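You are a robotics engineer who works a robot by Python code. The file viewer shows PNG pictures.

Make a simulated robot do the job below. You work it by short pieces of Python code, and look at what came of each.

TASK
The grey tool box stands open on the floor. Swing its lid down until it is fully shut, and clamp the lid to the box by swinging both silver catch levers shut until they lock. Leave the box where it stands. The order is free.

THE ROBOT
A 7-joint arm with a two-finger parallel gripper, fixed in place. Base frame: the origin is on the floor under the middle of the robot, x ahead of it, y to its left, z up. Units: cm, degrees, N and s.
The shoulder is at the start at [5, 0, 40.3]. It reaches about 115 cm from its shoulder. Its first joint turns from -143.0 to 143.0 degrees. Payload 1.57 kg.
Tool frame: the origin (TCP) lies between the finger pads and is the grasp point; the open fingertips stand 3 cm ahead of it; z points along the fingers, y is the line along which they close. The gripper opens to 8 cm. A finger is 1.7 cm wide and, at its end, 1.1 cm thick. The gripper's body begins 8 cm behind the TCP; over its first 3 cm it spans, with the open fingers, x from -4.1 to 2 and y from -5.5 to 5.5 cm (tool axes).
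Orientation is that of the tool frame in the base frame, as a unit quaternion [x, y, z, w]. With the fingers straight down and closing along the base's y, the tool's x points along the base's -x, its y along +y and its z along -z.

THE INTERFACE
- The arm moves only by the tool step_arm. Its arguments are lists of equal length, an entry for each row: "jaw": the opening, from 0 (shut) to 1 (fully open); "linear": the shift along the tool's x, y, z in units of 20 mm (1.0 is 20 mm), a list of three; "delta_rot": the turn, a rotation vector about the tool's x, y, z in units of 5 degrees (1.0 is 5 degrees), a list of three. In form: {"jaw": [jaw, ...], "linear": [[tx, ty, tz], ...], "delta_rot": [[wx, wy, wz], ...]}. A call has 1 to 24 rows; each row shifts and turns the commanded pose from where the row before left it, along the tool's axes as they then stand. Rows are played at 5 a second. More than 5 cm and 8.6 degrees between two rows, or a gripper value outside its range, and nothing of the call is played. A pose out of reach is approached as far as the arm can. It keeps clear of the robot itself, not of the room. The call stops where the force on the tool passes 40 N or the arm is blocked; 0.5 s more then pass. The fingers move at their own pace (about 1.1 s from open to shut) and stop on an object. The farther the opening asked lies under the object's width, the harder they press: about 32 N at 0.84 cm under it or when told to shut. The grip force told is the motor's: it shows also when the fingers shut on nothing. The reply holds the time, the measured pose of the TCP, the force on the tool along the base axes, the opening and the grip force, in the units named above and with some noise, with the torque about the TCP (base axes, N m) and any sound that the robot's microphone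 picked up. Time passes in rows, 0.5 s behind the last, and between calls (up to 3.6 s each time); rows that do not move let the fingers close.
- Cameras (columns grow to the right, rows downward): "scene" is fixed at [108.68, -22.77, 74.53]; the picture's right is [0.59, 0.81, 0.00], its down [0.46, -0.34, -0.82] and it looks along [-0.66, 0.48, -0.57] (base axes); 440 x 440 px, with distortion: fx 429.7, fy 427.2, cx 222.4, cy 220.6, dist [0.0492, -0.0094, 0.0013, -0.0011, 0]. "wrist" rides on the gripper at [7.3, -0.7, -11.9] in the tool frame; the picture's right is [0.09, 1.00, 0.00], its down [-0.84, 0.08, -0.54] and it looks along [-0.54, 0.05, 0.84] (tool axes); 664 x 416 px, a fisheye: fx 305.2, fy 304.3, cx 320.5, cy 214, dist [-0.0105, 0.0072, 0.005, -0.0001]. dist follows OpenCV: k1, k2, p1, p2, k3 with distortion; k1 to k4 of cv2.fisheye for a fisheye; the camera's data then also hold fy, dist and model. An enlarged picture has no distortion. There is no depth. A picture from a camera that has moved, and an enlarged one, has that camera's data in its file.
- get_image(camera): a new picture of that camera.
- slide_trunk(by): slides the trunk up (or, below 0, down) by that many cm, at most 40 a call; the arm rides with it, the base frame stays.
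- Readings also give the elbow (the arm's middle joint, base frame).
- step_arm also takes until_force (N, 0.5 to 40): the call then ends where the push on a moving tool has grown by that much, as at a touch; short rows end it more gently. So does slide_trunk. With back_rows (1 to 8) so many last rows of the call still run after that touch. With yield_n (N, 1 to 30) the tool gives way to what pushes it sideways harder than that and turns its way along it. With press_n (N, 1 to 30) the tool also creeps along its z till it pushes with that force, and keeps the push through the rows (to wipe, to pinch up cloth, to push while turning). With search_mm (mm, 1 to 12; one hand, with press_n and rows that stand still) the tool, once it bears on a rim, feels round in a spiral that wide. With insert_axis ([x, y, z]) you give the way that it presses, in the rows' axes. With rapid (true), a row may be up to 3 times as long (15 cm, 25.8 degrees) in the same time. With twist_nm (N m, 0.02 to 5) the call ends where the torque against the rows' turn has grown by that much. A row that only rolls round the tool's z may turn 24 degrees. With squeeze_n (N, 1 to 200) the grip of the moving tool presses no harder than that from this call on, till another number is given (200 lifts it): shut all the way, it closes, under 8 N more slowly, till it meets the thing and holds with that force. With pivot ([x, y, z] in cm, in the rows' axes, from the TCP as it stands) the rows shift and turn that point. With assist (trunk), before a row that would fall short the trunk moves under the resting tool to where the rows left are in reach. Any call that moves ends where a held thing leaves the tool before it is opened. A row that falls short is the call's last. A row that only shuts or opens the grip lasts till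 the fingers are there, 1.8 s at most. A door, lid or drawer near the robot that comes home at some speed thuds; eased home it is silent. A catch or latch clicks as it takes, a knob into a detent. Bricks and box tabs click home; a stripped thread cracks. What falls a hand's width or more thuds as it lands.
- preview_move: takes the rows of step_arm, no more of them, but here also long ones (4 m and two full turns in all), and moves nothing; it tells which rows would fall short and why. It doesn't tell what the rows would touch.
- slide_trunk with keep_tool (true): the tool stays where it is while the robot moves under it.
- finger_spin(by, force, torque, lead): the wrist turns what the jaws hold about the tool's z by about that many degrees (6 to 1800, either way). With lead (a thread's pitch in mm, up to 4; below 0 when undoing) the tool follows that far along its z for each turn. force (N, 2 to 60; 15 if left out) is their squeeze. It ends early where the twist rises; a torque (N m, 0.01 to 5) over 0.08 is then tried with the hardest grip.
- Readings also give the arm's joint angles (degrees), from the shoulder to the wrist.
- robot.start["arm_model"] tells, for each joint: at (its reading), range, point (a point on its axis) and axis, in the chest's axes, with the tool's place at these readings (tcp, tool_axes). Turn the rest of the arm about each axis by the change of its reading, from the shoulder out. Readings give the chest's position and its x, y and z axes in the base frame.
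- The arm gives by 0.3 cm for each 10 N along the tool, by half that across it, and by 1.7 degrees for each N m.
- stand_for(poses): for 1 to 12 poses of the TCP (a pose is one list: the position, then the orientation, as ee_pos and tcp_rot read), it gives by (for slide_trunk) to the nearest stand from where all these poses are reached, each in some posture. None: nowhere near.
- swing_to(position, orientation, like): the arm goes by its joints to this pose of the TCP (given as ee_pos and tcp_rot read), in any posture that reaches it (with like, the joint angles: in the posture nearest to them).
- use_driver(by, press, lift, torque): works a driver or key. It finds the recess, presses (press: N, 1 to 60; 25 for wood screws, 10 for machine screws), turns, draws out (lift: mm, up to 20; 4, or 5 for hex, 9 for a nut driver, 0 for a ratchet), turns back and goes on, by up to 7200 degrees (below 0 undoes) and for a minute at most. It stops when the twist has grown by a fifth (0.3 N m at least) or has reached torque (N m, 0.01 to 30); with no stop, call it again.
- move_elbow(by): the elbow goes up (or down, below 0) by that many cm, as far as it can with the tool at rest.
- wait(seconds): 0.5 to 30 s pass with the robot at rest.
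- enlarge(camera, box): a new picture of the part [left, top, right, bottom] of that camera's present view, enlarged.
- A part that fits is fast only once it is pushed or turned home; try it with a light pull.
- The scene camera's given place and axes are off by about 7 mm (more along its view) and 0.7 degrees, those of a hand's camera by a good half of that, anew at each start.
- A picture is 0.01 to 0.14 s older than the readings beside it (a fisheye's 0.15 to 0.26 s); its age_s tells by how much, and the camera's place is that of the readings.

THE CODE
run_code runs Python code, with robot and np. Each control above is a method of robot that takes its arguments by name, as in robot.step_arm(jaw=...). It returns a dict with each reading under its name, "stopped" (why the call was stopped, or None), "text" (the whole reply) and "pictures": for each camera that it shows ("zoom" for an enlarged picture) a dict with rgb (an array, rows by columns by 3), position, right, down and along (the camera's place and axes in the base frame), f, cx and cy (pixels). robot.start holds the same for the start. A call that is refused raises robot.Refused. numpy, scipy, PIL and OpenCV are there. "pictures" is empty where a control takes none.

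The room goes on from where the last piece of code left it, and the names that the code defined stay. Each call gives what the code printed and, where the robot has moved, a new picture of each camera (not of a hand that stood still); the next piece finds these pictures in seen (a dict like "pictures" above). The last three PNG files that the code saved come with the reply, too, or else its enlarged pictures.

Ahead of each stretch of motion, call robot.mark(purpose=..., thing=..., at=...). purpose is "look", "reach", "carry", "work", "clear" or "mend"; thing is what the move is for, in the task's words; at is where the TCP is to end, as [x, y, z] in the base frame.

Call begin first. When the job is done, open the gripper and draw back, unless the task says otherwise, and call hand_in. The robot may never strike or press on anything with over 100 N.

Request:
begin()

```text
The code runs in /workdir/runs/start0.
t: 0.0
ee_pos: [54.16, 32.12, 53.02]
tcp_rot: [0.0, 1.0, 0.0, 0.0]
force: [0.0, 0.2, 0.5]
ft_torque: [0.02, -0.01, 0.01]
opening: 7.98
finger_force: 0.0
joint angles: [-26.6, 11.7, -5.0, 16.2, 8.4, 26.6, 30.9]
elbow: [35.04, 20.77, 87.63]
trunk travel left (down, up): [-12.3, 8.7]
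chest position: [0.22, 0.11, 48.73]
chest axes: [[1.0, -0.0002, -0.0018], [0.0002, 1.0, -0.0026], [0.0018, 0.0026, 1.0]]
at 0 s; pictures: scene, wrist
```

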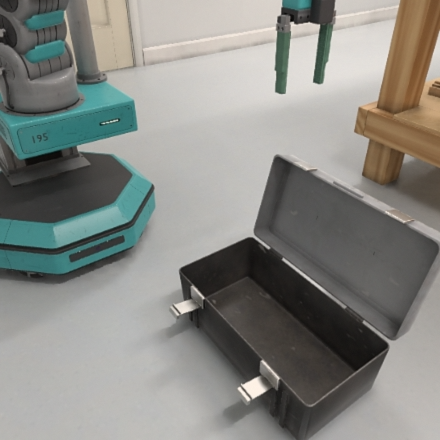

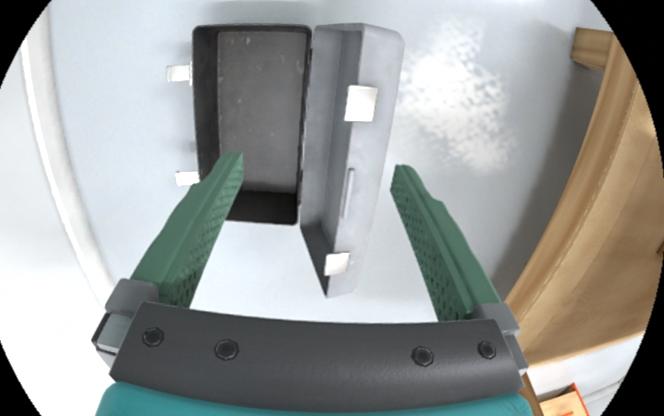

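```python
import json
print({k:v for k,v in robot.start.items() if k not in('pictures',)})
for c,p in robot.start['pictures'].items():
    print(c,{k:v for k,v in p.items() if k!='rgb'})
from PIL import Image
z1=robot.enlarge(camera='scene',box=[150,140,440,430])
z2=robot.enlarge(camera='scene',box=[160,260,240,340])
z3=robot.enlarge(camera='scene',box=[225,345,305,425])
for z in (z1,z2,z3):
    p=z['pictures']['zoom'];print(p['rgb'].shape,{k:v for k,v in p.items() if k!='rgb'})
```

```text
{'stopped': None, 'text': 't: 0.0\nee_pos: [54.16, 32.12, 53.02]\ntcp_rot: [0.0, 1.0, 0.0, 0.0]\nforce: [0.0, 0.2, 0.5]\nft_torque: [0.02, -0.01, 0.01]\nopening: 7.98\nfinger_force: 0.0\njoint angles: [-26.6, 11.7, -5.0, 16.2, 8.4, 26.6, 30.9]\nelbow: [35.04, 20.77, 87.63]\ntrunk travel left (down, up): [-12.3, 8.7]\nchest position: [0.22, 0.11, 48.73]\nchest axes: [[1.0, -0.0002, -0.0018], [0.0002, 1.0, -0.0026], [0.0018, 0.0026, 1.0]]', 't': 0.0, 'ee_pos': [54.16, 32.12, 53.02], 'tcp_rot': [0.0, 1.0, 0.0, 0.0], 'force': [0.0, 0.2, 0.5], 'ft_torque': [0.02, -0.01, 0.01], 'opening': 7.98, 'finger_force': 0.0, 'joint angles': [-26.6, 11.7, -5.0, 16.2, 8.4, 26.6, 30.9], 'elbow': [35.04, 20.77, 87.63], 'trunk travel left (down, up)': [-12.3, 8.7], 'chest position': [0.22, 0.11, 48.73], 'chest axes': [[1.0, -0.0002, -0.0018], [0.0002, 1.0, -0.0026], [0.0018, 0.0026, 1.0]], 'arm_model': {'at': [-26.55, 11.71, -5.0, 16.17, 8.35, 26.59, 30.88], 'range': [[-141.0, 141.0], [-24.0, 37.0], [-36.0, 36.0], [-17.0, 37.0], [-164.0, 164.0], [-39.0, 39.0], [-172.0, 172.0]], 'point': [[4.93, -0.1, -8.46], [8.75, 1.77, 13.7], [15.84, 6.0, 25.47], [34.76, 20.27, 39.18], [40.84, 23.91, 37.93], [53.92, 31.76, 26.14], [53.94, 31.79, 20.14]], 'axis': [[0.0018, 0.0026, -1.0], [-1.341, 2.6836, 0.0044], [1.4654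, 0.7342, -1.1461], [-2.1175, 3.3464, -0.5638], [0.8452, 0.5057, -0.1728], [-1.5393, 2.575, 0.0064], [0.003, 0.0043, -1.0]], 'slides': [False, False, False, False, False, False, False], 'tcp': [53.99, 31.86, 4.64], 'tool_axes': [[-1.0, 0.0003, -0.003], [0.0002, 1.0, 0.0043], [0.003, 0.0043, -1.0]]}}
scene {'position': array([108.68, -22.77,  74.53]), 'right': array([0.5862, 0.8102, 0.    ]), 'down': array([ 0.4633, -0.3352, -0.8204]), 'along': array([-0.6646,  0.4809, -0.5718]), 'f': 429.7, 'cx': 222.4, 'cy': 220.6, 'fy': 427.2, 'dist': array([ 0.0492, -0.0094,  0.0013, -0.0011,  0.    ]), 'model': 'radial', 'age_s': 0.031}
wrist {'position': array([46.89, 31.3 , 64.93]), 'right': array([-9.290e-02,  9.957e-01,  6.000e-04]), 'down': array([0.8373, 0.0778, 0.5412]), 'along': array([ 0.5388,  0.0508, -0.8409]), 'f': 305.2, 'cx': 320.5, 'cy': 214.0, 'fy': 304.3, 'dist': array([-0.0105,  0.0072,  0.005 , -0.0001]), 'model': 'fisheye', 'age_s': 0.159}
(440, 440, 3) {'position': array([108.68, -22.77,  74.53]), 'right': array([0.5862, 0.8102, 0.    ]), 'down': array([ 0.4633, -0.3352, -0.8204]), 'along': array([-0.6646,  0.4809, -0.5718]), 'f': 654.9, 'cx': 110.9, 'cy': 123.3, 'age_s': 0.031}
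(440, 440, 3) {'position': array([108.68, -22.77,  74.53]), 'right': array([0.5862, 0.8102, 0.    ]), 'down': array([ 0.4633, -0.3352, -0.8204]), 'along': array([-0.6646,  0.4809, -0.5718]), 'f': 2363.5, 'cx': 342.9, 'cy': -217.5, 'age_s': 0.031}
(440, 440, 3) {'position': array([108.68, -22.77,  74.53]), 'right': array([0.5862, 0.8102, 0.    ]), 'down': array([ 0.4633, -0.3352, -0.8204]), 'along': array([-0.6646,  0.4809, -0.5718]), 'f': 2377.7, 'cx': -14.7, 'cy': -685.9, 'age_s': 0.031}
at 0 s; pictures: 002_zoom.png, 003_zoom.png, 004_zoom.png
```

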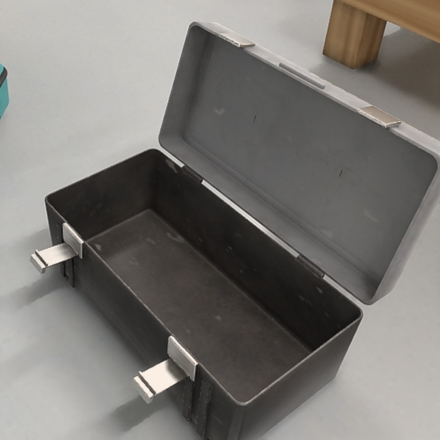

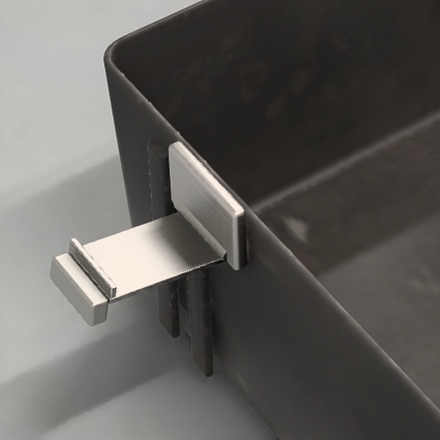

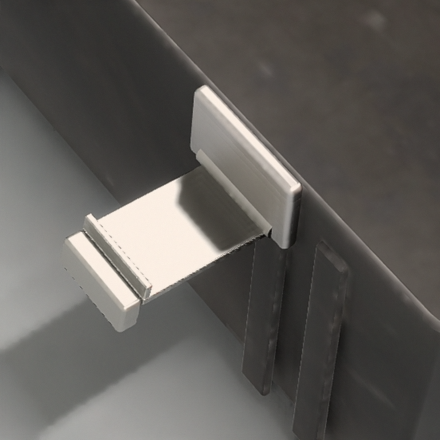

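```python
w1=robot.enlarge(camera='wrist',box=[150,0,450,310])
w2=robot.enlarge(camera='wrist',box=[150,10,270,110])
w3=robot.enlarge(camera='wrist',box=[290,10,420,140])
for z in (w1,w2,w3):
    p=z['pictures']['zoom'];print(p['rgb'].shape,{k:v for k,v in p.items() if k!='rgb'})
```

```text
(664, 664, 3) {'position': array([46.89, 31.3 , 64.93]), 'right': array([-9.290e-02,  9.957e-01,  6.000e-04]), 'down': array([0.8373, 0.0778, 0.5412]), 'along': array([ 0.5388,  0.0508, -0.8409]), 'f': 490.5, 'cx': 387.0, 'cy': 483.0, 'age_s': 0.159}
(664, 664, 3) {'position': array([46.89, 31.3 , 64.93]), 'right': array([-9.290e-02,  9.957e-01,  6.000e-04]), 'down': array([0.8373, 0.0778, 0.5412]), 'along': array([ 0.5388,  0.0508, -0.8409]), 'f': 1124.2, 'cx': 859.7, 'cy': 1050.1, 'age_s': 0.159}
(664, 664, 3) {'position': array([46.89, 31.3 , 64.93]), 'right': array([-9.290e-02,  9.957e-01,  6.000e-04]), 'down': array([0.8373, 0.0778, 0.5412]), 'along': array([ 0.5388,  0.0508, -0.8409]), 'f': 1136.3, 'cx': 169.4, 'cy': 947.1, 'age_s': 0.159}
at 0 s; pictures: 005_zoom.png, 006_zoom.png, 007_zoom.png
```

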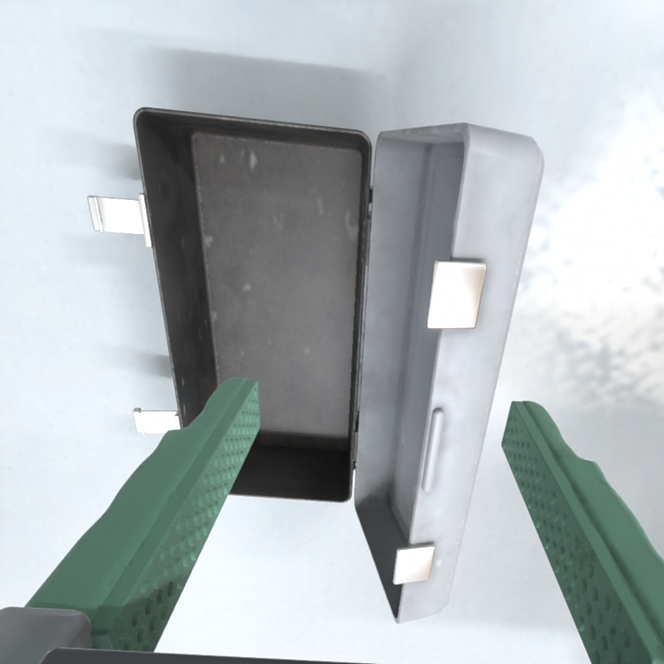

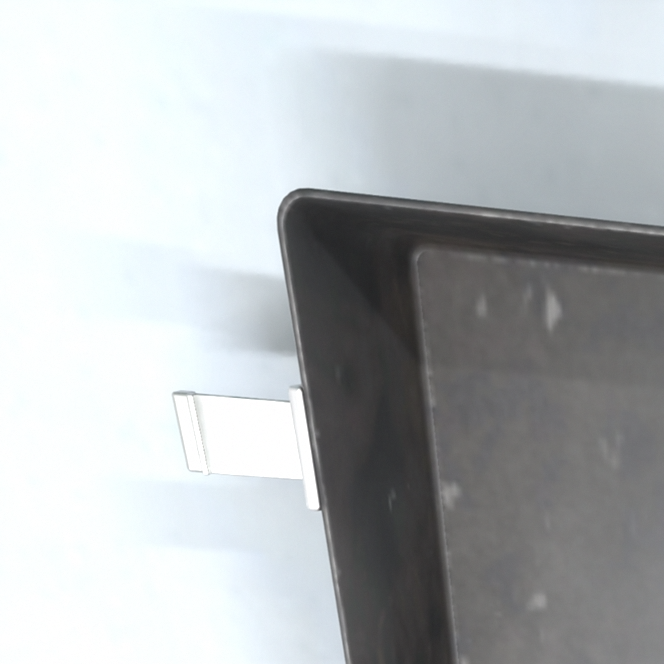

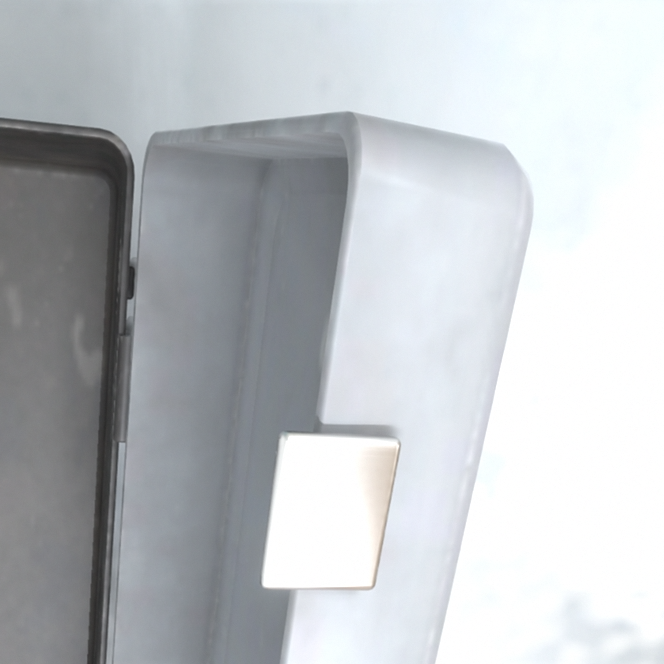

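```python
def P(z): return z['pictures']['zoom']
def ray(p,uv):
    u,v=uv
    if 'dist' in p and p.get('model'):
        import cv2
        K=np.array([[p['f'],0,p['cx']],[0,p['fy'],p['cy']],[0,0,1.]])
        pt=np.array([[[u,v]]],float)
        if p['model']=='fisheye': x,y=cv2.fisheye.undistortPoints(pt,K,np.array(p['dist']))[0,0]
        else: x,y=cv2.undistortPoints(pt,K,np.array(p['dist']))[0,0]
    else:
        x=(u-p['cx'])/p['f'];y=(v-p['cy'])/p['f']
    d=x*np.array(p['right'])+y*np.array(p['down'])+np.array(p['along'])
    return np.array(p['position'],float),d/np.linalg.norm(d)
def tri(*obs):
    A=np.zeros((3,3));b=np.zeros(3);R=[]
    for p,uv in obs:
        o,d=ray(p,uv);M=np.eye(3)-np.outer(d,d);A+=M;b+=M@o;R.append((o,M))
    X=np.linalg.solve(A,b)
    return X.round(2),[round(float(np.linalg.norm(M@(X-o))),2) for o,M in R]
def onz(p,uv,z):
    o,d=ray(p,uv);return (o+d*(z-o[2])/d[2]).round(2)
def proj(p,X):
    X=np.atleast_2d(X)-np.array(p['position'])
    c=np.stack([X@np.array(p['right']),X@np.array(p['down']),X@np.array(p['along'])],1)
    if 'dist' in p and p.get('model'):
        import cv2
        K=np.array([[p['f'],0,p['cx']],[0,p['fy'],p['cy']],[0,0,1.]])
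        if p['model']=='fisheye': return cv2.fisheye.projectPoints(c[None],np.zeros(3),np.zeros(3),K,np.array(p['dist']))[0][0]
        return cv2.projectPoints(c,np.zeros(3),np.zeros(3),K,np.array(p['dist']))[0][:,0]
    return np.stack([p['cx']+p['f']*c[:,0]/c[:,2],p['cy']+p['f']*c[:,1]/c[:,2]],1)
for n,a,b in [('FL',(44,197),(134,106)),('BL',(157,147),(372,131)),('BR',(366,311),(352,503)),('lidL',(192,20),(467,123)),]:
    print(n,tri((P(z1),a),(P(w1),b)))
z4=robot.enlarge(camera='scene',box=[265,140,345,220])
z5=robot.enlarge(camera='scene',box=[360,185,440,265])
z6=robot.enlarge(camera='scene',box=[280,300,420,440])
```

```text
FL (array([45.16, 10.33, 12.68]), [0.92, 0.92])
BL (array([45.19, 30.67, 12.46]), [1.21, 1.21])
BR (array([84.89, 30.69, 12.09]), [0.7, 0.7])
lidL (array([45.27, 36.17, 32.8 ]), [1.1, 1.1])
at 0 s; pictures: 008_zoom.png, 009_zoom.png, 010_zoom.png
```

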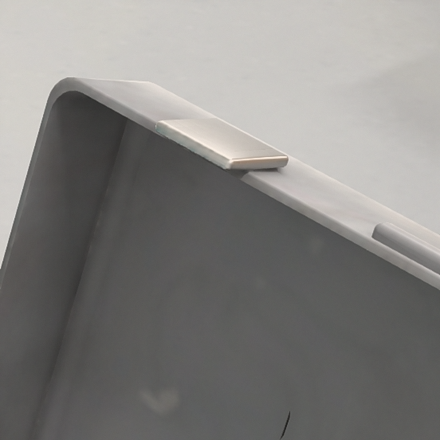

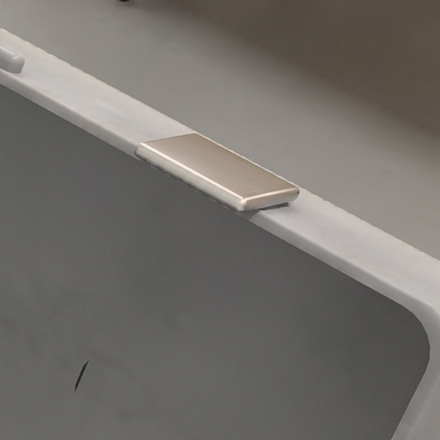

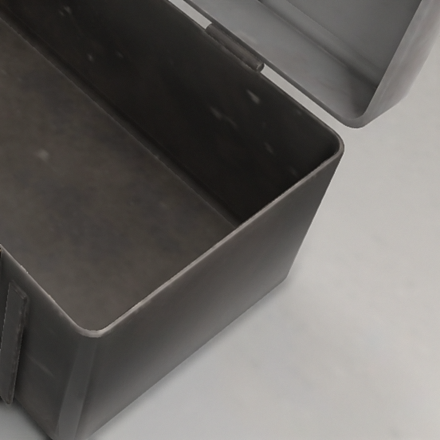

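```python
z7=robot.enlarge(camera='scene',box=[255,10,355,110])
w4=robot.enlarge(camera='wrist',box=[160,130,260,230])
w5=robot.enlarge(camera='wrist',box=[280,150,430,305])
```

```text
at 0 s; pictures: 011_zoom.png, 012_zoom.png, 013_zoom.png
```

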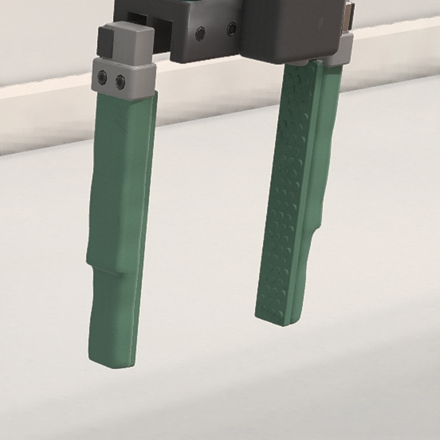

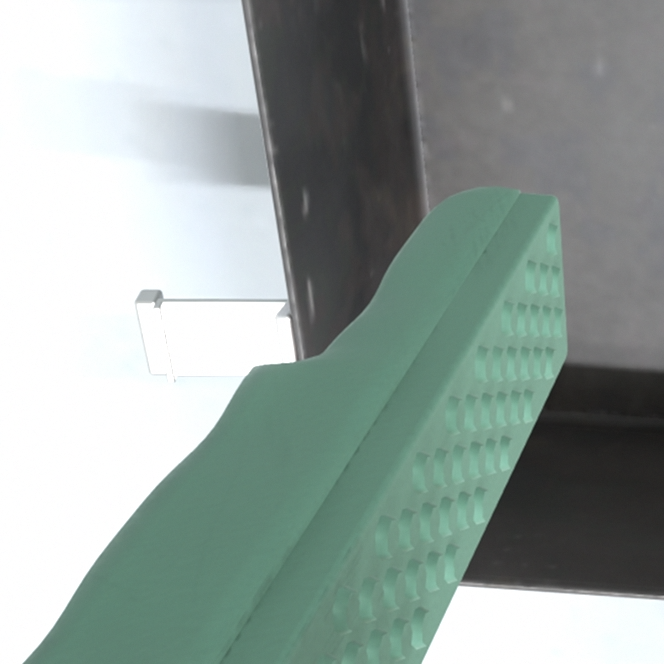

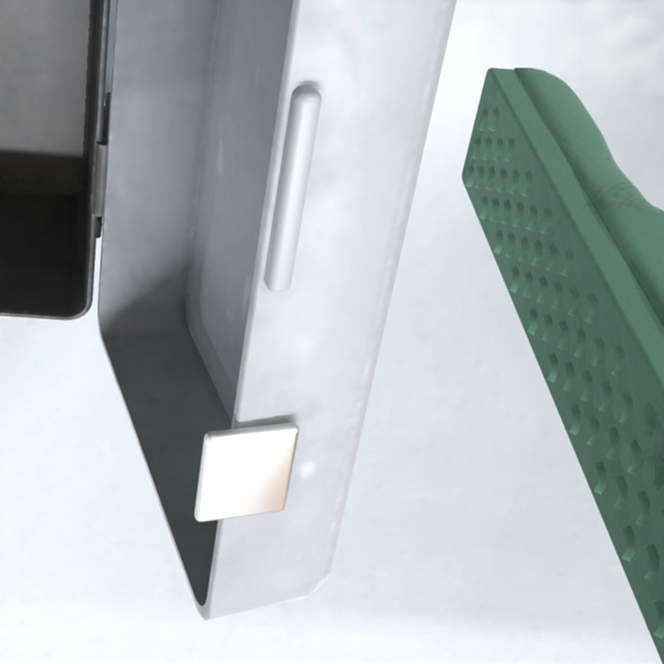

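```python
from scipy.spatial.transform import Rotation as Rot
from scipy.optimize import least_squares
def adj(p,c):
    q=dict(p);R=Rot.from_rotvec(np.radians(c[3:6])).as_matrix()
    q['position']=np.array(p['position'])+c[:3]
    for k in('right','down','along'): q[k]=R@np.array(p[k])
    return q
T0=np.array([54.16,32.12,53.02])
fing=[('s',z7,(255,316),(-.85,4,-3)),('s',z7,(284,326),(.85,4,-3)),('s',z7,(135,365),(.85,-4,-3)),
('w',w4,(558,196),(-.85,-4,-3)),('w',w4,(567,358),(.85,-4,-3)),('w',w5,(488,69),(-.85,4,-3)),('w',w5,(463,179),(.85,4,-3))]
for c,z,uv,X in fing: print(c,uv,proj(P(z),T0+X).round(1))
pairs={'kL1':((z4,(157,123)),(w3,(280,432))),'kL2':((z4,(215,118)),(w3,(401,438))),'kL3':((z4,(289,157)),(w3,(374,589))),'kL4':((z4,(226,161)),(w3,(261,587))),
'kR1':((z5,(137,145)),(w5,(205,434))),'kR2':((z5,(193,132)),(w5,(299,427))),'kR3':((z5,(299,189)),(w5,(283,510))),'kR4':((z5,(243,202)),(w5,(195,521))),
'pL1':((z2,(173,143)),(w2,(295,388))),'pL2':((z2,(241,210)),(w2,(313,509))),
'tL1':((z2,(52,258)),(w2,(173,394))),'tL2':((z2,(93,306)),(w2,(189,471))),
'tR1':((z3,(66,239)),(w4,(137,301))),'tR2':((z3,(125,310)),(w4,(151,374))),
'rL1':((z2,(72,238)),(w2,(191,395))),'rL2':((z2,(113,288)),(w2,(207,474))),
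'rR1':((z3,(88,215)),(w4,(158,308))),'rR2':((z3,(149,287)),(w4,(172,382))),
}
# edges of the rim (outer silhouette points)
edges=[('s',z2,(104,60),None)]
def res(x):
    cs,cw=x[:6],x[6:12];r=[]
    r+=list(cs[:3]/.5)+list(cs[3:]/.45)+list(cw[:3]/.28)+list(cw[3:]/.25)
    for c,z,uv,X in fing:
        p=adj(P(z),cs if c=='s' else cw);r+=list((proj(p,T0+X)[0]-uv)/(3 if c=='s' else 12))
    Xs=x[12:].reshape(-1,3);D=dict(zip(pairs,Xs))
    for (n,((a,ua),(b,ub))),X in zip(pairs.items(),Xs):
        r+=list((proj(adj(P(a),cs),X)[0]-ua)/2.5);r+=list((proj(adj(P(b),cw),X)[0]-ub)/2.5)
    for g in (['kL1','kL4','kR1','kR4'],['kL2','kL3','kR2','kR3'],['pL1','pL2'],['tL1','tL2'],['tR1','tR2']):
        zz=np.array([D[k][2] for k in g]);r+=list((zz-zz.mean())/.05)
    return np.array(r)
x0=np.concatenate([np.zeros(12)]+[tri((P(a),ua),(P(b),ub))[0] for (a,ua),(b,ub) in pairs.values()])
s=least_squares(res,x0)
print(s.cost,s.x[:12].round(2))
cs,cw=s.x[:6],s.x[6:12]
for n,X in zip(pairs,s.x[12:].reshape(-1,3)): print(n,X.round(2))
for n,a,b in [('FL',(44,197),(134,106)),('BL',(157,147),(372,131)),('BR',(366,311),(352,503)),('lidL',(192,20),(467,123)),]:
    print(n,tri((adj(P(z1),cs),a),(adj(P(w1),cw),b)))
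print(s.fun[:26].round(1))
print('floor corner',onz(adj(P(z6),cs),(288,279),0), onz(adj(P(z6),cs),(90,434),0))
```

```text
s (255, 316) [[223.1 321.6]]
s (284, 326) [[252.7 332. ]]
s (135, 365) [[107.  369.8]]
w (558, 196) [[602.1 236.5]]
w (567, 358) [[608.1 394.8]]
w (488, 69) [[493.1  98.2]]
w (463, 179) [[465.2 208.1]]
7.507665460883023 [-0.41 -0.15  0.02 -0.24 -0.11  0.56  0.39  0.27 -0.11  0.11 -0.16  0.  ]
kL1 [51.74 34.92 33.34]
kL2 [51.69 38.17 32.54]
kL3 [55.61 38.2  32.54]
kL4 [55.6  34.92 33.36]
kR1 [74.15 35.04 33.32]
kR2 [74.1  38.28 32.53]
kR3 [78.02 38.26 32.53]
kR4 [78.06 35.06 33.35]
pL1 [51.6   9.29 12.44]
pL2 [56.02  9.36 12.46]
tL1 [52.44  3.43 10.56]
tL2 [55.32  3.45 10.56]
tR1 [74.82  3.58 10.5 ]
tR2 [77.71  3.58 10.51]
rL1 [52.36  4.36 10.96]
rL2 [55.31  4.35 10.91]
rR1 [74.79  4.46 10.9 ]
rR2 [77.73  4.46 10.92]
FL (array([45.1 ,  9.88, 12.17]), [0.08, 0.08])
BL (array([45.05, 30.34, 12.08]), [0.25, 0.25])
BR (array([84.6 , 30.51, 12.28]), [0.1, 0.1])
lidL (array([45.11, 35.83, 32.55]), [0.16, 0.16])
[-0.8 -0.3  0.  -0.5 -0.2  1.2  1.4  1.  -0.4  0.4 -0.6  0.  -0.4 -0.1
 -0.1  0.1  0.7 -0.3  0.7 -0.1  0.6  0.  -0.7 -0.  -0.9  0.3]
floor corner [84.29 29.04  0.  ] [84.22 12.33 -0.  ]
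at 0 s; pictures: none, as the robot has not moved
```

```python
S=lambda z:adj(P(z),cs)
Wc=lambda z:adj(P(z),cw)
def onplane(p,uv,X0,n):
    o,d=ray(p,uv);n=np.array(n,float);return (o+d*((np.array(X0)-o)@n)/(d@n)).round(2)
def lineyz(obs):
    # line parallel to x (yaw .3deg): intersect projected rays in y-z
    A=[];b=[]
    for p,uv in obs:
        o,d=ray(p,uv);k=np.tan(np.radians(.28))
        o2=np.array([o[1]-k*(o[0]-65),o[2]]);d2=np.array([d[1]-k*d[0],d[2]]);d2/=np.linalg.norm(d2);n=np.array([-d2[1],d2[0]]);A.append(n);b.append(n@o2)
    A=np.array(A);b=np.array(b);X=np.linalg.lstsq(A,b,rcond=None)[0];return X.round(2),(A@X-b).round(2)
print('lid front-top edge',lineyz([(S(z4),(160,88)),(S(z4),(438,236)),(S(z5),(2,29)),(S(z5),(438,260)),(Wc(w3),(530,225)),(Wc(w3),(437,662)),(Wc(w5),(456,2)),(Wc(w5),(333,560))]))
print('lid front rim',lineyz([(S(z4),(130,109)),(S(z4),(330,217)),(S(z5),(60,108)),(S(z5),(350,265)),(Wc(w3),(349,250)),(Wc(w3),(293,640)),(Wc(w5),(296,10)),(Wc(w5),(241,400))]))
print('box front rim',lineyz([(S(z2),(140,106)),(S(z2),(350,318)),(S(z3),(160,33)),(S(z3),(380,262)),(Wc(w2),(292,300)),(Wc(w2),(336,600)),(Wc(w4),(250,30)),(Wc(w4),(287,270))]))
print('hinge',lineyz([(S(z6),(212,30)),(S(z6),(260,66)),(Wc(w3),(124,337)),(Wc(w3),(120,440)),(Wc(w5),(102,148)),(Wc(w5),(98,212))]))
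print('lip top',lineyz([(S(z4),(385,226)),(S(z4),(438,254)),(S(z5),(15,56)),(Wc(w5),(307,95)),(Wc(w5),(279,285))]))
n=[0,.242,.970]
for uv in [(296,92),(321,94),(268,289),(290,290)]: print('lip',onplane(Wc(w5),uv,[65,35,33.5],n))
# lever pivots: in the plane of the lever's side
print('pivL',onplane(S(z2),(226,257),[55.32,0,0],[1,0,0]),'plate bottom',onplane(S(z2),(238,269),[56.0,0,0],[1,0,0]))
print('pivR',onplane(S(z3),(269,233),[77.72,0,0],[1,0,0]),'plate bottom',onplane(S(z3),(285,248),[78.4,0,0],[1,0,0]))
for uv in [(125,310),(122,333),(136,324),(140,302),(149,287),(146,301),(200,273)]: print('levR',uv,onplane(S(z3),uv,[77.72,0,0],[1,0,0]))
for uv in [(93,306),(92,326),(106,319),(108,302),(113,288),(170,280)]: print('levL',uv,onplane(S(z2),uv,[55.32,0,0],[1,0,0]))
for uv in [(362,126),(408,93),(439,38),(400,60),(432,2)]: print('lid side',uv,onplane(S(z6),uv,[84.6,0,0],[1,0,0]))
```

```text
lid front-top edge (array([40.91, 30.75]), array([-0.02,  0.01, -0.  ,  0.01,  0.05, -0.05,  0.  , -0.01]))
lid front rim (array([36.13, 32.47]), array([-0.06, -0.08,  0.09,  0.06, -0.02, -0.08,  0.09,  0.01]))
box front rim (array([ 9.69, 12.21]), array([ 0.18, -0.08, -0.01, -0.09, -0.03,  0.07, -0.02, -0.02]))
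hinge (array([30.38, 12.42]), array([ 0.03, -0.03,  0.06, -0.02, -0.02, -0.02]))
lip top (array([36.68, 32.96]), array([-0.  , -0.01,  0.01,  0.03, -0.03]))
lip [61.34 36.27 33.18]
lip [61.42 37.02 33.  ]
lip [68.1  36.37 33.16]
lip [68.19 37.09 32.98]
pivL [55.32  9.11  9.6 ] plate bottom [56.   9.2  9.5]
pivR [77.72  9.25  9.41] plate bottom [78.4   9.3   9.42]
levR (125, 310) [77.72  3.59 10.52]
levR (122, 333) [77.72  3.52  9.41]
levR (136, 324) [77.72  4.05  9.38]
levR (140, 302) [77.72  4.15 10.41]
levR (149, 287) [77.72  4.47 10.88]
levR (146, 301) [77.72  4.39 10.25]
levR (200, 273) [77.72  6.48  9.79]
levL (93, 306) [55.32  3.47 10.55]
levL (92, 326) [55.32  3.36  9.57]
levL (106, 319) [55.32  3.94  9.57]
levL (108, 302) [55.32  4.08 10.37]
levL (113, 288) [55.32  4.33 10.94]
levL (170, 280) [55.32  6.68  9.89]
lid side (362, 126) [84.6  31.12 13.04]
lid side (408, 93) [84.6  35.4  12.92]
lid side (439, 38) [84.6  36.78 16.63]
lid side (400, 60) [84.6  32.92 17.29]
lid side (432, 2) [84.6  34.27 20.98]
at 0 s; pictures: none, as the robot has not moved
```

```python
R0=Rot.from_quat([0,1,0,0])
def ori(a): return Rot.from_euler('x',a,degrees=True)*R0
H=np.array([30.38,12.42])
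def lidpt(th,d,n,x=64.8):
    t=np.radians(th);q=H+d*np.array([-np.cos(t),np.sin(t)])+n*np.array([np.sin(t),np.cos(t)]);return np.array([x,q[0],q[1]])
cmd=[T0.copy(),R0]
def rows(path,start=None):
    p,R=start or cmd;L=[];D=[];J=[]
    for q,Q,j in path:
        L.append((R.inv().apply(np.array(q)-p)/2).tolist());D.append((np.degrees((R.inv()*Q).as_rotvec())/5).tolist());J.append(float(j));p,R=np.array(q,float),Q
    return dict(jaw=J,linear=L,delta_rot=D)
def go(path,**kw):
    r=robot.step_arm(**rows(path),**kw)
    if r['stopped']: cmd[:]=[np.array(r['ee_pos']),Rot.from_quat(r['tcp_rot'])]
    else: cmd[:]=[np.array(path[-1][0],float),path[-1][1]]
    print(r['text']);print('stopped',r['stopped'],'aim',np.round(path[-1][0],2),'rot err',np.degrees((Rot.from_quat(r['tcp_rot'])*path[-1][1].inv()).as_rotvec()).round(2))
    return r
def tcp_for_corner(C,a,op=8.0):
    # TCP so that the lower finger's inner tip edge is at C
    return np.array(C,float)-ori(a).apply([0,-op/2,3])
print(ori(60).as_matrix().round(2))
key=[(lidpt(106,26.5,2.6),ori(-16),1),(lidpt(106,20.8,2.6),ori(-16),1)]+[(lidpt(t,20.8,2.6),ori(90-t),.75) for t in (90,70,50,30)]
key+=[(tcp_for_corner(C,60),ori(60),1) for C in ([64.8,9.5,12],[64.8,3,8],[76.25,4.7,8.3],[76.25,8.8,14.2],[76.25,3,12],[53.85,4.7,8.3],[53.85,8.8,14.2])]
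print(robot.preview_move(**rows(key))['text'])
print(robot.stand_for(poses=[list(map(float,p))+list(map(float,Q.as_quat())) for p,Q,j in key[1:]])['text'])
```

```text
[[-1.    0.    0.  ]
 [ 0.    0.5   0.87]
 [ 0.    0.87 -0.5 ]]
would fall short: row 9, 10, 11 (row 9: joint 2 at its end (1 is at the shoulder); short by 3.0 cm and 0.0 degrees; another posture of the arm reaches the last pose; with assist the robot looks for a place from which the rows are in reach)
by: -10.0
at 0 s; pictures: scene, wrist
```

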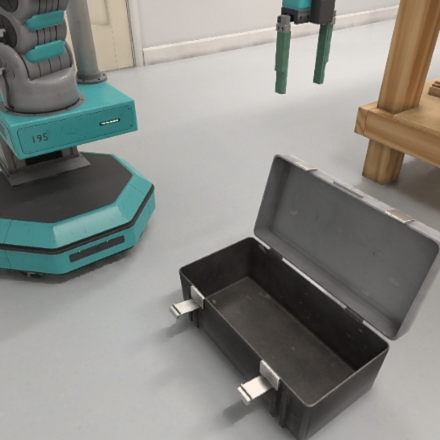

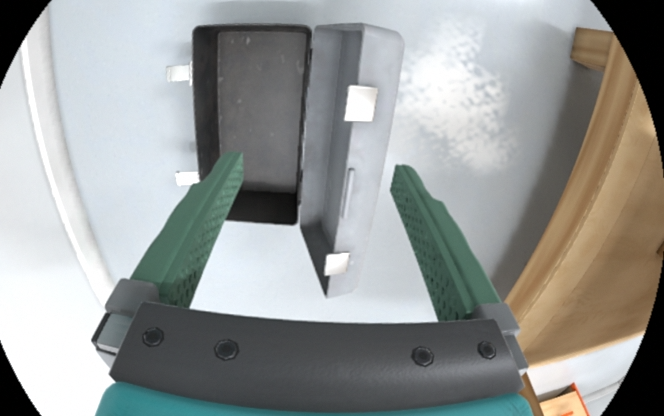

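```python
pre=lidpt(106,26.5,2.6)
robot.mark(purpose='reach',thing='lid of the grey tool box',at=lidpt(106,20.8,2.6).round(1).tolist())
r=robot.slide_trunk(by=-11);print(r['text'])
cmd[:]=[np.array(r['ee_pos']),Rot.from_quat(r['tcp_rot'])]
pv=robot.preview_move(**rows(key));print(pv['text'])
def ease(n):
    t=np.arange(1,n+1)/n;return t*t*(3-2*t)
def bez(pts,t):
    pts=[np.array(p,float) for p in pts]
    while len(pts)>1: pts=[a*(1-t)+b*t for a,b in zip(pts,pts[1:])]
    return pts[0]
p0=cmd[0].copy()
r=go([(bez([p0,lidpt(106,29,2.6),pre],t),ori(-16*t),1) for t in ease(9)])
```

```text
t: 1.9
ee_pos: [54.18, 32.09, 41.99]
tcp_rot: [0.0, 1.0, -0.001, 0.0]
force: [0.2, -0.4, -0.8]
ft_torque: [-0.04, -0.01, 0.05]
opening: 7.98
finger_force: 0.1
joint angles: [-26.8, 11.7, -4.9, 16.2, 8.1, 26.6, 31.0]
elbow: [34.75, 20.5, 76.72]
trunk travel left (down, up): [-1.3, 19.7]
chest position: [0.07, 0.04, 37.74]
chest axes: [[1.0, 0.0, -0.0018], [0.0, 1.0, -0.0025], [0.0018, 0.0025, 1.0]]
would fall short: row 1, 2 (row 1: joint 6 at its end (1 is at the shoulder); short by 2.4 cm and 3.0 degrees; another posture of the arm reaches the last pose; with assist the robot looks for a place from which the rows are in reach)
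t: 4.7
ee_pos: [63.44, 39.21, 39.21]
tcp_rot: [0.002, 0.996, -0.089, 0.002]
force: [-0.4, -0.3, -0.2]
ft_torque: [0.01, 0.02, -0.01]
opening: 7.98
finger_force: 0.1
joint angles: [-40.7, 23.8, 1.8, -0.8, -10.5, 39.1, 33.3]
elbow: [43.21, 30.2, 63.79]
out of reach, approached as far as the arm can: row 6 (row 6: joint 6 at its end (1 is at the shoulder); short by 1.0 cm and 1.0 degrees)
joints allow a turn about the tool's z of: [140.0, -210.0]
trunk travel left (down, up): [-1.3, 19.7]
chest position: [0.09, 0.07, 37.7]
chest axes: [[1.0, 0.0001, -0.0024], [-0.0001, 1.0, -0.0033], [0.0024, 0.0033, 1.0]]
stopped None aim [64.8  40.18 37.18] rot err [ 5.79 -0.26 -0.2 ]
at 5 s; pictures: scene, wrist
```

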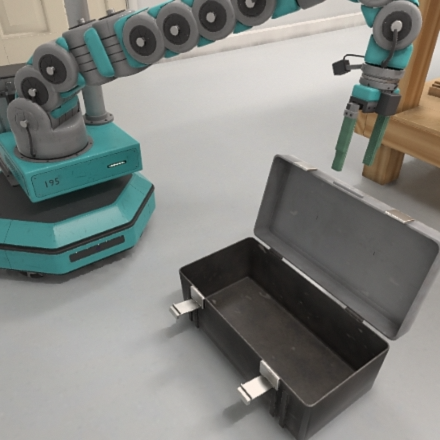

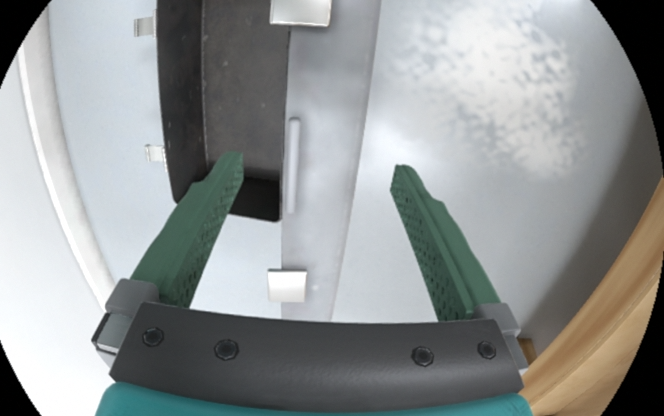

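```python
cmd[:]=[np.array(r['ee_pos']),Rot.from_quat(r['tcp_rot'])]
# wrist correction expressed in the tool frame
cw_t=np.concatenate([R0.inv().apply(cw[:3]),R0.inv().apply(cw[3:])])
def Wn(p,rd):
    R=Rot.from_quat(rd['tcp_rot']);return adj(p,np.concatenate([R.apply(cw_t[:3]),R.apply(cw_t[3:])]))
rB=r
w6=robot.enlarge(camera='wrist',box=[230,100,410,320])
w7=robot.enlarge(camera='wrist',box=[100,0,280,180])
import cv2
def overlay(p,lines,name,pts=()):
    im=np.ascontiguousarray(p['rgb']).copy()
    for a,b in lines:
        uv=proj(p,np.linspace(a,b,30))
        cv2.polylines(im,[np.round(uv*8).astype(np.int32)],False,(255,0,0),1,cv2.LINE_AA,3)
    for X in pts:
        uv=proj(p,np.array(X,float))[0];cv2.circle(im,tuple(int(round(c)) for c in uv),3,(255,0,255),1,cv2.LINE_AA)
    Image.fromarray(im).save(name)
D=dict(zip(pairs,s.x[12:].reshape(-1,3)))
overlay(Wn(P(w6),r),[([45,36.03,32.47],[85,36.23,32.47]),([45,40.81,30.75],[85,41.01,30.75])],'o1.png',D.values())
overlay(Wn(P(w7),r),[([45,9.59,12.21],[85,9.79,12.21])],'o2.png',D.values())
def ori2(a,b): return ori(a)*Rot.from_euler('y',-b,degrees=True)   # b>0: fingers lean toward +x
print(ori2(0,10).apply([0,0,1]))
for a,b in [(-16,0),(-12,0),(-10,0),(-8,0),(-16,5),(-16,10),(-12,5)]:
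    p0,Q0=cmd;pe=lidpt(106,20.8,2.6,63.5);Q=ori2(a,b)
    path=[(p0+(pe-p0)*t,Q0*Rot.from_rotvec((Q0.inv()*Q).as_rotvec()*t),1) for t in ease(8)]
    print(a,b,robot.preview_move(**rows(path))['text'])
```

```text
[ 0.17364818  0.         -0.98480775]
-16 0 every row is in reach
-12 0 every row is in reach
-10 0 every row is in reach
-8 0 every row is in reach
-16 5 every row is in reach
-16 10 every row is in reach
-12 5 every row is in reach
at 5 s; pictures: scene, wrist, o1.png, o2.png
```

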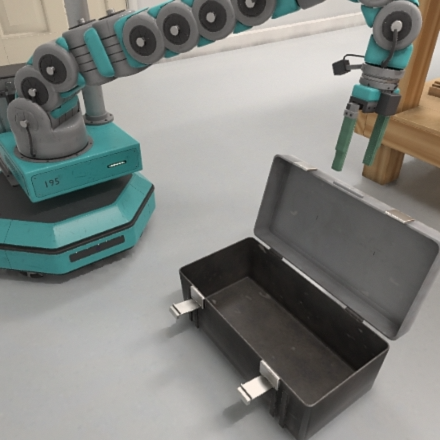

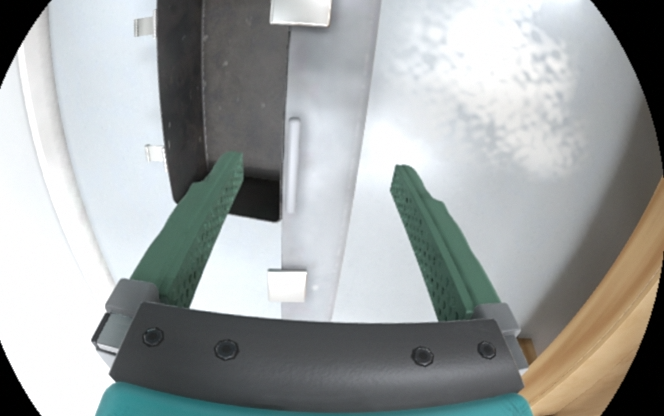

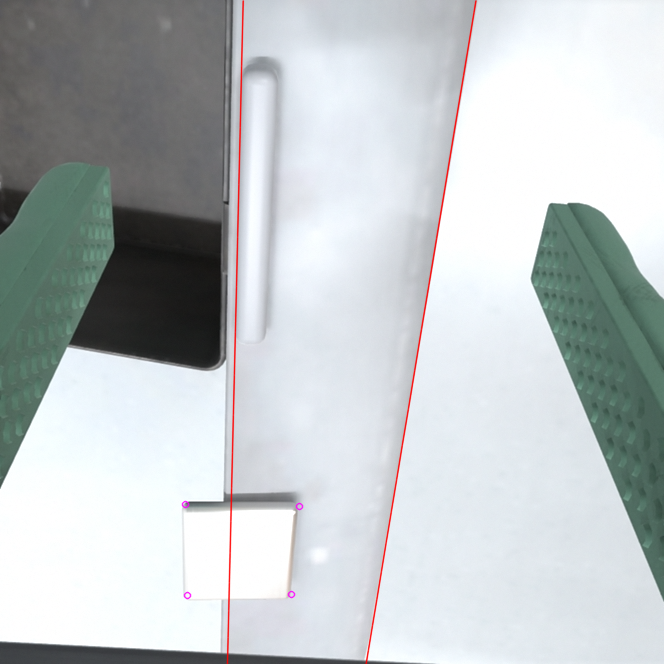

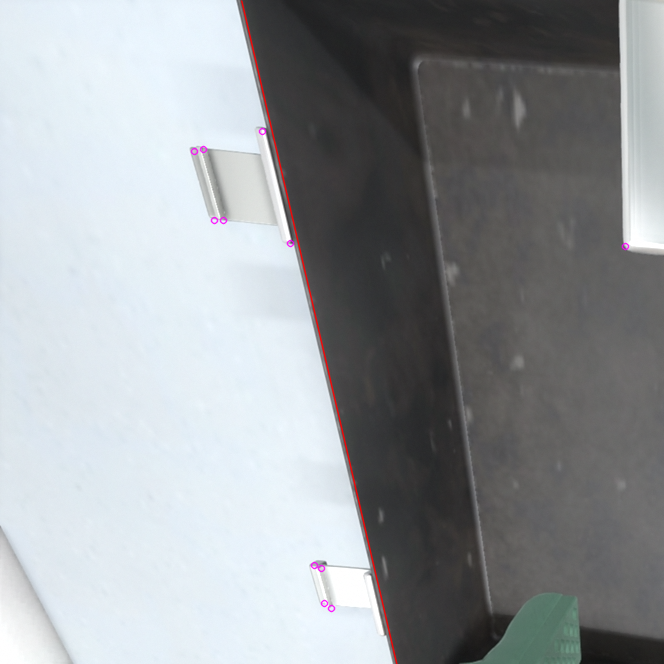

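```python
XL=64.0
p0,Q0=cmd;pe=lidpt(105.5,20.8,2.65,XL);Q=ori(-15.5)
pathA=[(bez([p0,lidpt(105.5,25,2.5,XL),pe],t),Q0*Rot.from_rotvec((Q0.inv()*Q).as_rotvec()*t),j) for t,j in zip(ease(9),[1]*6+[.79]*3)]
def trap(n,k=4):
    v=np.minimum(np.minimum(np.arange(1,n+1),np.arange(n,0,-1)),k).astype(float);return np.cumsum(v)/v.sum()
pathB=[(lidpt(th,20.8,2.65,XL),ori(90-th),.79) for th in 105.5+(30-105.5)*trap(24)]
pa=robot.preview_move(**rows(pathA+pathB[1::2]))['text'];print(pa)
if pa.startswith('every'):
    robot.mark(purpose='reach',thing='lid of the grey tool box',at=pe.round(1).tolist())
    r=go(pathA)
```

```text
every row is in reach
t: 6.9
ee_pos: [63.85, 38.55, 31.44]
tcp_rot: [-0.001, 0.991, -0.135, -0.001]
force: [-0.3, -0.9, 0.0]
ft_torque: [0.0, -0.01, 0.02]
opening: 6.29
finger_force: 0.1
joint angles: [-40.2, 25.0, 0.8, 1.2, -13.2, 36.4, 35.1]
elbow: [44.09, 31.77, 59.47]
joints allow a turn about the tool's z of: [140.0, -210.0]
trunk travel left (down, up): [-1.3, 19.7]
chest position: [0.09, 0.07, 37.7]
chest axes: [[1.0, 0.0, -0.0025], [0.0, 1.0, -0.0034], [0.0025, 0.0034, 1.0]]
stopped None aim [64.   38.49 31.76] rot err [-0.01  0.13  0.1 ]
at 7 s; pictures: scene, wrist
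```

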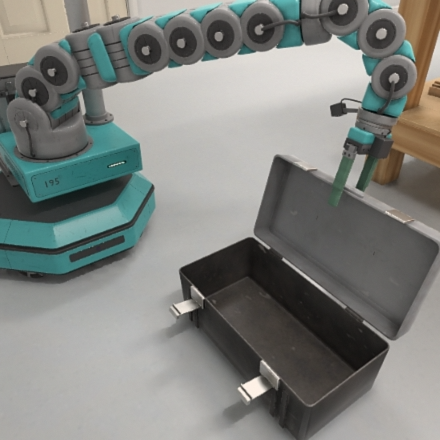

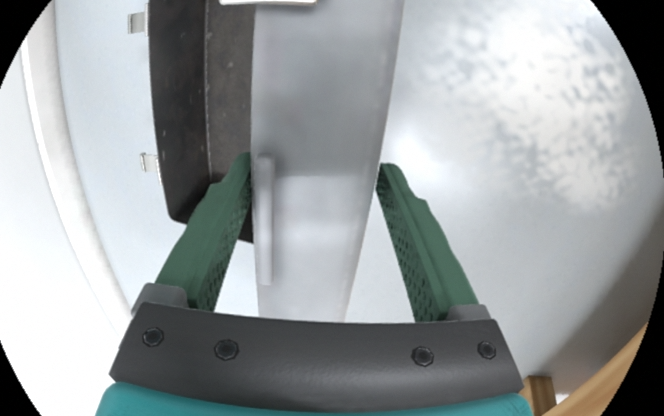

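```python
cmd[:]=[np.array(r['ee_pos']),cmd[1]]
pa=robot.preview_move(**rows(pathB))['text'];print(pa)
if pa.startswith('every'):
    robot.mark(purpose='work',thing='lid of the grey tool box',at=pathB[-1][0].round(1).tolist())
    r=go(pathB)
    z8=robot.enlarge(camera='scene',box=[160,200,340,380])
    w8=robot.enlarge(camera='wrist',box=[150,60,430,330])
```

```text
every row is in reach
t: 11.9
ee_pos: [64.1, 13.48, 25.2]
tcp_rot: [-0.001, 0.867, 0.499, -0.002]
force: [-1.1, -1.3, -1.5]
ft_torque: [-0.01, 0.06, 0.05]
opening: 6.34
finger_force: 0.9
joint angles: [-19.8, 19.3, 28.2, 16.3, 26.5, 25.4, -39.0]
elbow: [47.18, -10.56, 55.11]
joints allow a turn about the tool's z of: [220.0, -130.0]
trunk travel left (down, up): [-1.3, 19.7]
chest position: [-0.0, -0.07, 37.77]
chest axes: [[1.0, -0.0001, -0.0029], [0.0001, 1.0, -0.0007], [0.0029, 0.0007, 1.0]]
stopped None aim [64.   13.69 25.11] rot err [-0.16  0.14  0.21]
at 12 s; pictures: scene, wrist, 036_zoom.png, 037_zoom.png
```

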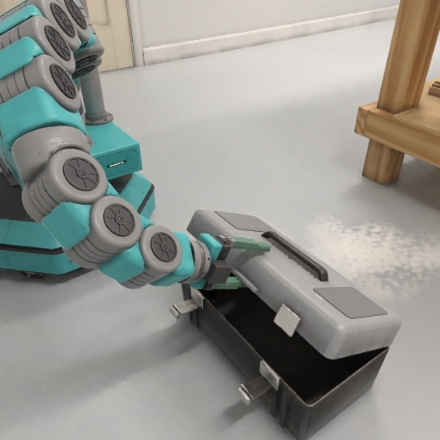

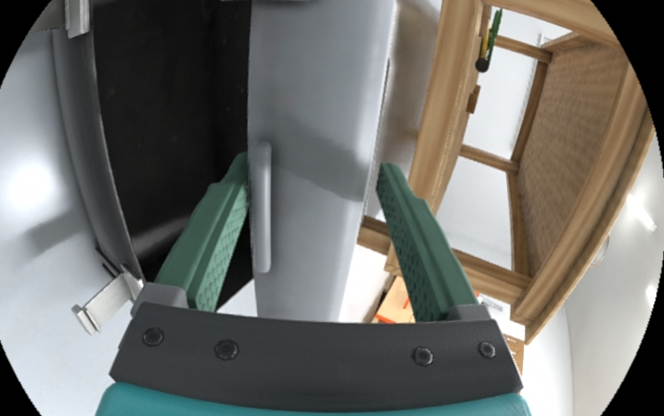

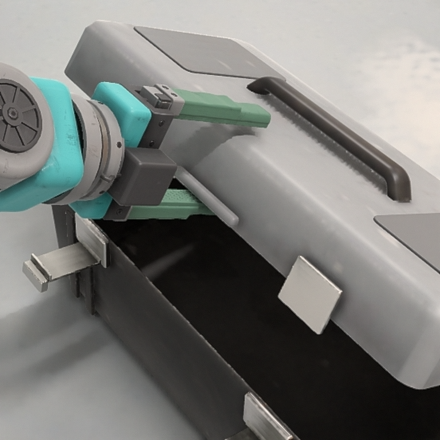

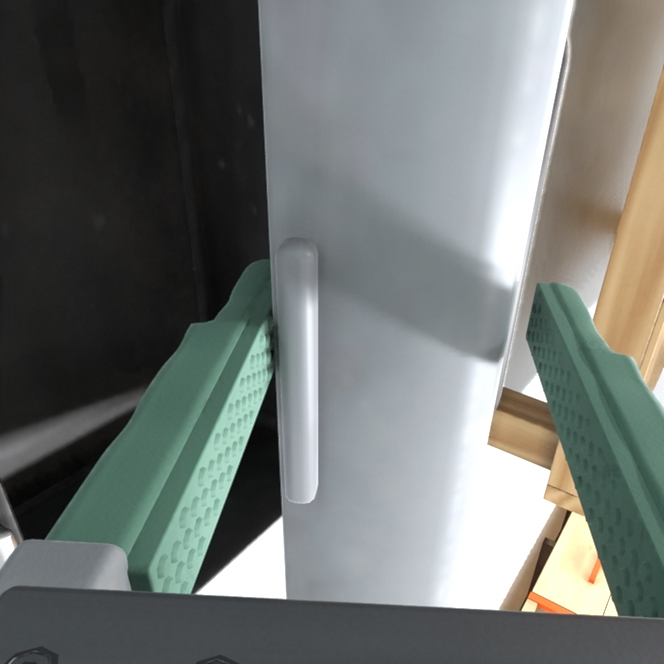

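```python
from scipy.interpolate import PchipInterpolator
cmd[0]=cmd[0]+0.7*(np.array(r['ee_pos'])-cmd[0])
zt=ori(60).apply([0,0,1])
C0=cmd[0]+ori(60).apply([0,-3.16,3]);print(C0)
Cs=[C0,lidpt(20,20.8,0,XL)+2.0*zt,lidpt(12,20.8,0,XL)+1.15*zt,lidpt(6.3,20.8,0,XL)+.65*zt,[XL,9.9,13.0],[XL,9.5,12.3],[XL,9.1,11.7],[XL,8.4,11.1]]
ts=[0,5,9,12.5,16,18.5,21,24]
f=PchipInterpolator(ts,np.array(Cs,float))
pathC=[]
for i in range(1,25):
    op=min(8,6.32+.42*i)
    opl=min(8,6.32+.42*max(0,i-1))
    pathC.append((tcp_for_corner(f(i),60,opl),ori(60),op/8))
pa=robot.preview_move(**rows(pathC))['text'];print(pa)
if pa.startswith('every'):
    robot.mark(purpose='work',thing='lid of the grey tool box',at=pathC[-1][0].round(1).tolist())
    r=go(pathC)
    z8=robot.enlarge(camera='scene',box=[160,240,340,420])
    w8=robot.enlarge(camera='wrist',box=[120,0,450,330])
```

```text
[64.07       14.56157769 20.93784992]
every row is in reach
t: 17.2
ee_pos: [64.09, 7.92, 16.09]
tcp_rot: [-0.002, 0.865, 0.501, -0.002]
force: [0.5, -0.2, 0.6]
ft_torque: [0.01, 0.03, -0.01]
opening: 8.01
finger_force: 0.1
joint angles: [-21.1, 24.9, 30.1, 12.7, 33.4, 29.2, -48.1]
elbow: [48.69, -11.6, 46.9]
joints allow a turn about the tool's z of: [220.0, -120.0]
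trunk travel left (down, up): [-1.3, 19.7]
chest position: [-0.0, -0.08, 37.77]
chest axes: [[1.0, 0.0, -0.0028], [0.0, 1.0, -0.0006], [0.0028, 0.0006, 1.0]]
heard: click
stopped None aim [64.    7.8  16.06] rot err [0.16 0.08 0.31]
at 17 s; pictures: scene, wrist, 041_zoom.png, 042_zoom.png
```

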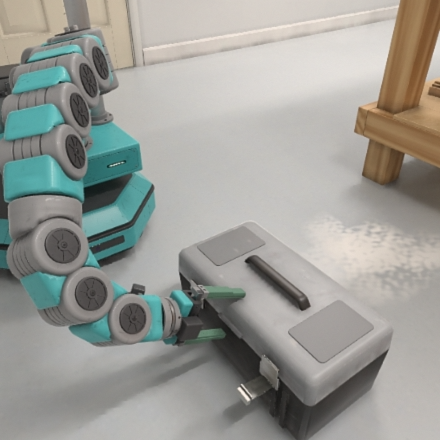

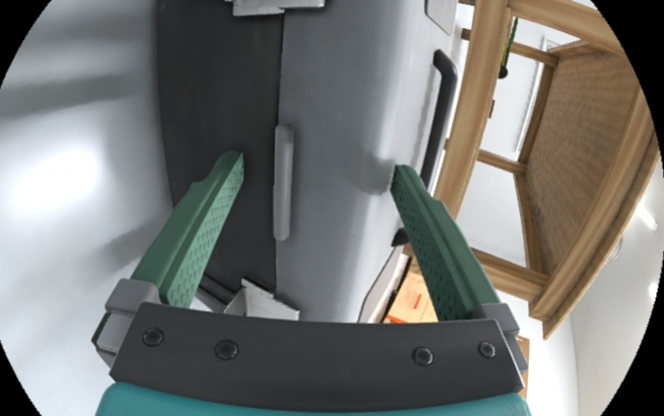

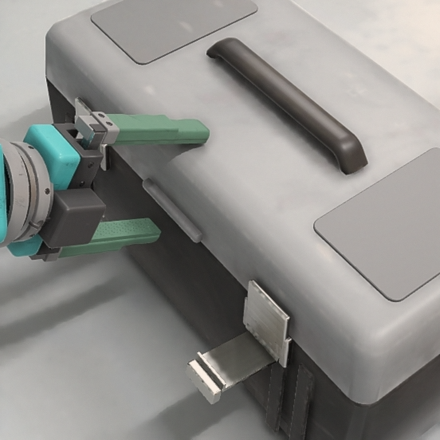

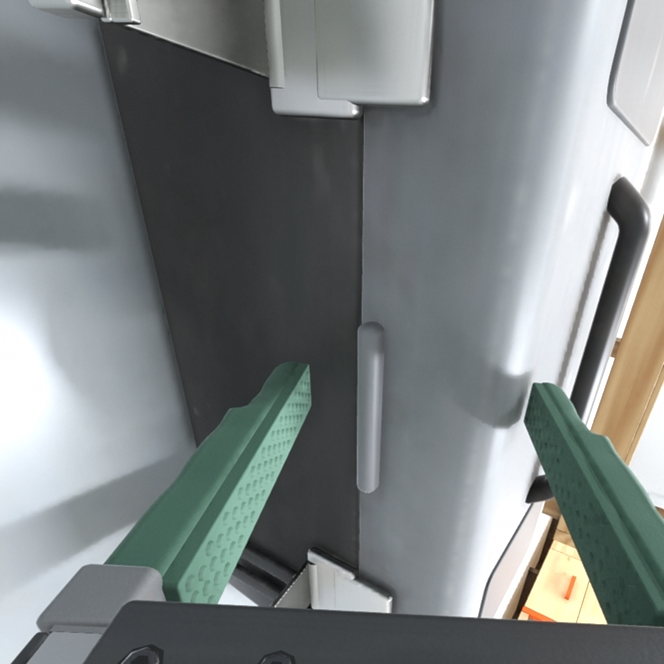

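```python
rC=r
w9=robot.enlarge(camera='wrist',box=[130,0,350,90])
z9=robot.enlarge(camera='scene',box=[230,340,325,435])
overlay(Wn(P(w9),r),[([45,9.5,12.21],[85,9.7,12.21]),([52.4,9.1,9.55],[55.3,9.1,9.55])],'o1.png',[D[k] for k in ('pL1','pL2','tL1','tL2','rL1','rL2')])
overlay(S(z9),[([74.8,9.25,9.5],[77.7,9.25,9.5])],'o2.png',[D[k] for k in ('tR1','tR2','rR1','rR2')])
pw=Wn(P(w8),r)
for uv,x in [((277,87),55.32),((138,20),55.32),((104,14),55.32),((42,8),55.32),((200,52),55.32),((428,100),55.6),((318,97),55.6),((272,112),56.0),((358,110),56.0)]:
    print(uv,onplane(pw,uv,[x,0,0],[1,0,0]))
```

```text
(277, 87) [55.32  9.8   9.17]
(138, 20) [55.32  3.96 11.7 ]
(104, 14) [55.32  3.6  11.32]
(42, 8) [55.32  3.15 10.26]
(200, 52) [55.32  6.   10.68]
(428, 100) [55.6   9.09 14.85]
(318, 97) [55.6   9.22 11.26]
(272, 112) [56.    9.09  9.6 ]
(358, 110) [56.    7.85 13.67]
at 17 s; pictures: o1.png, o2.png
```

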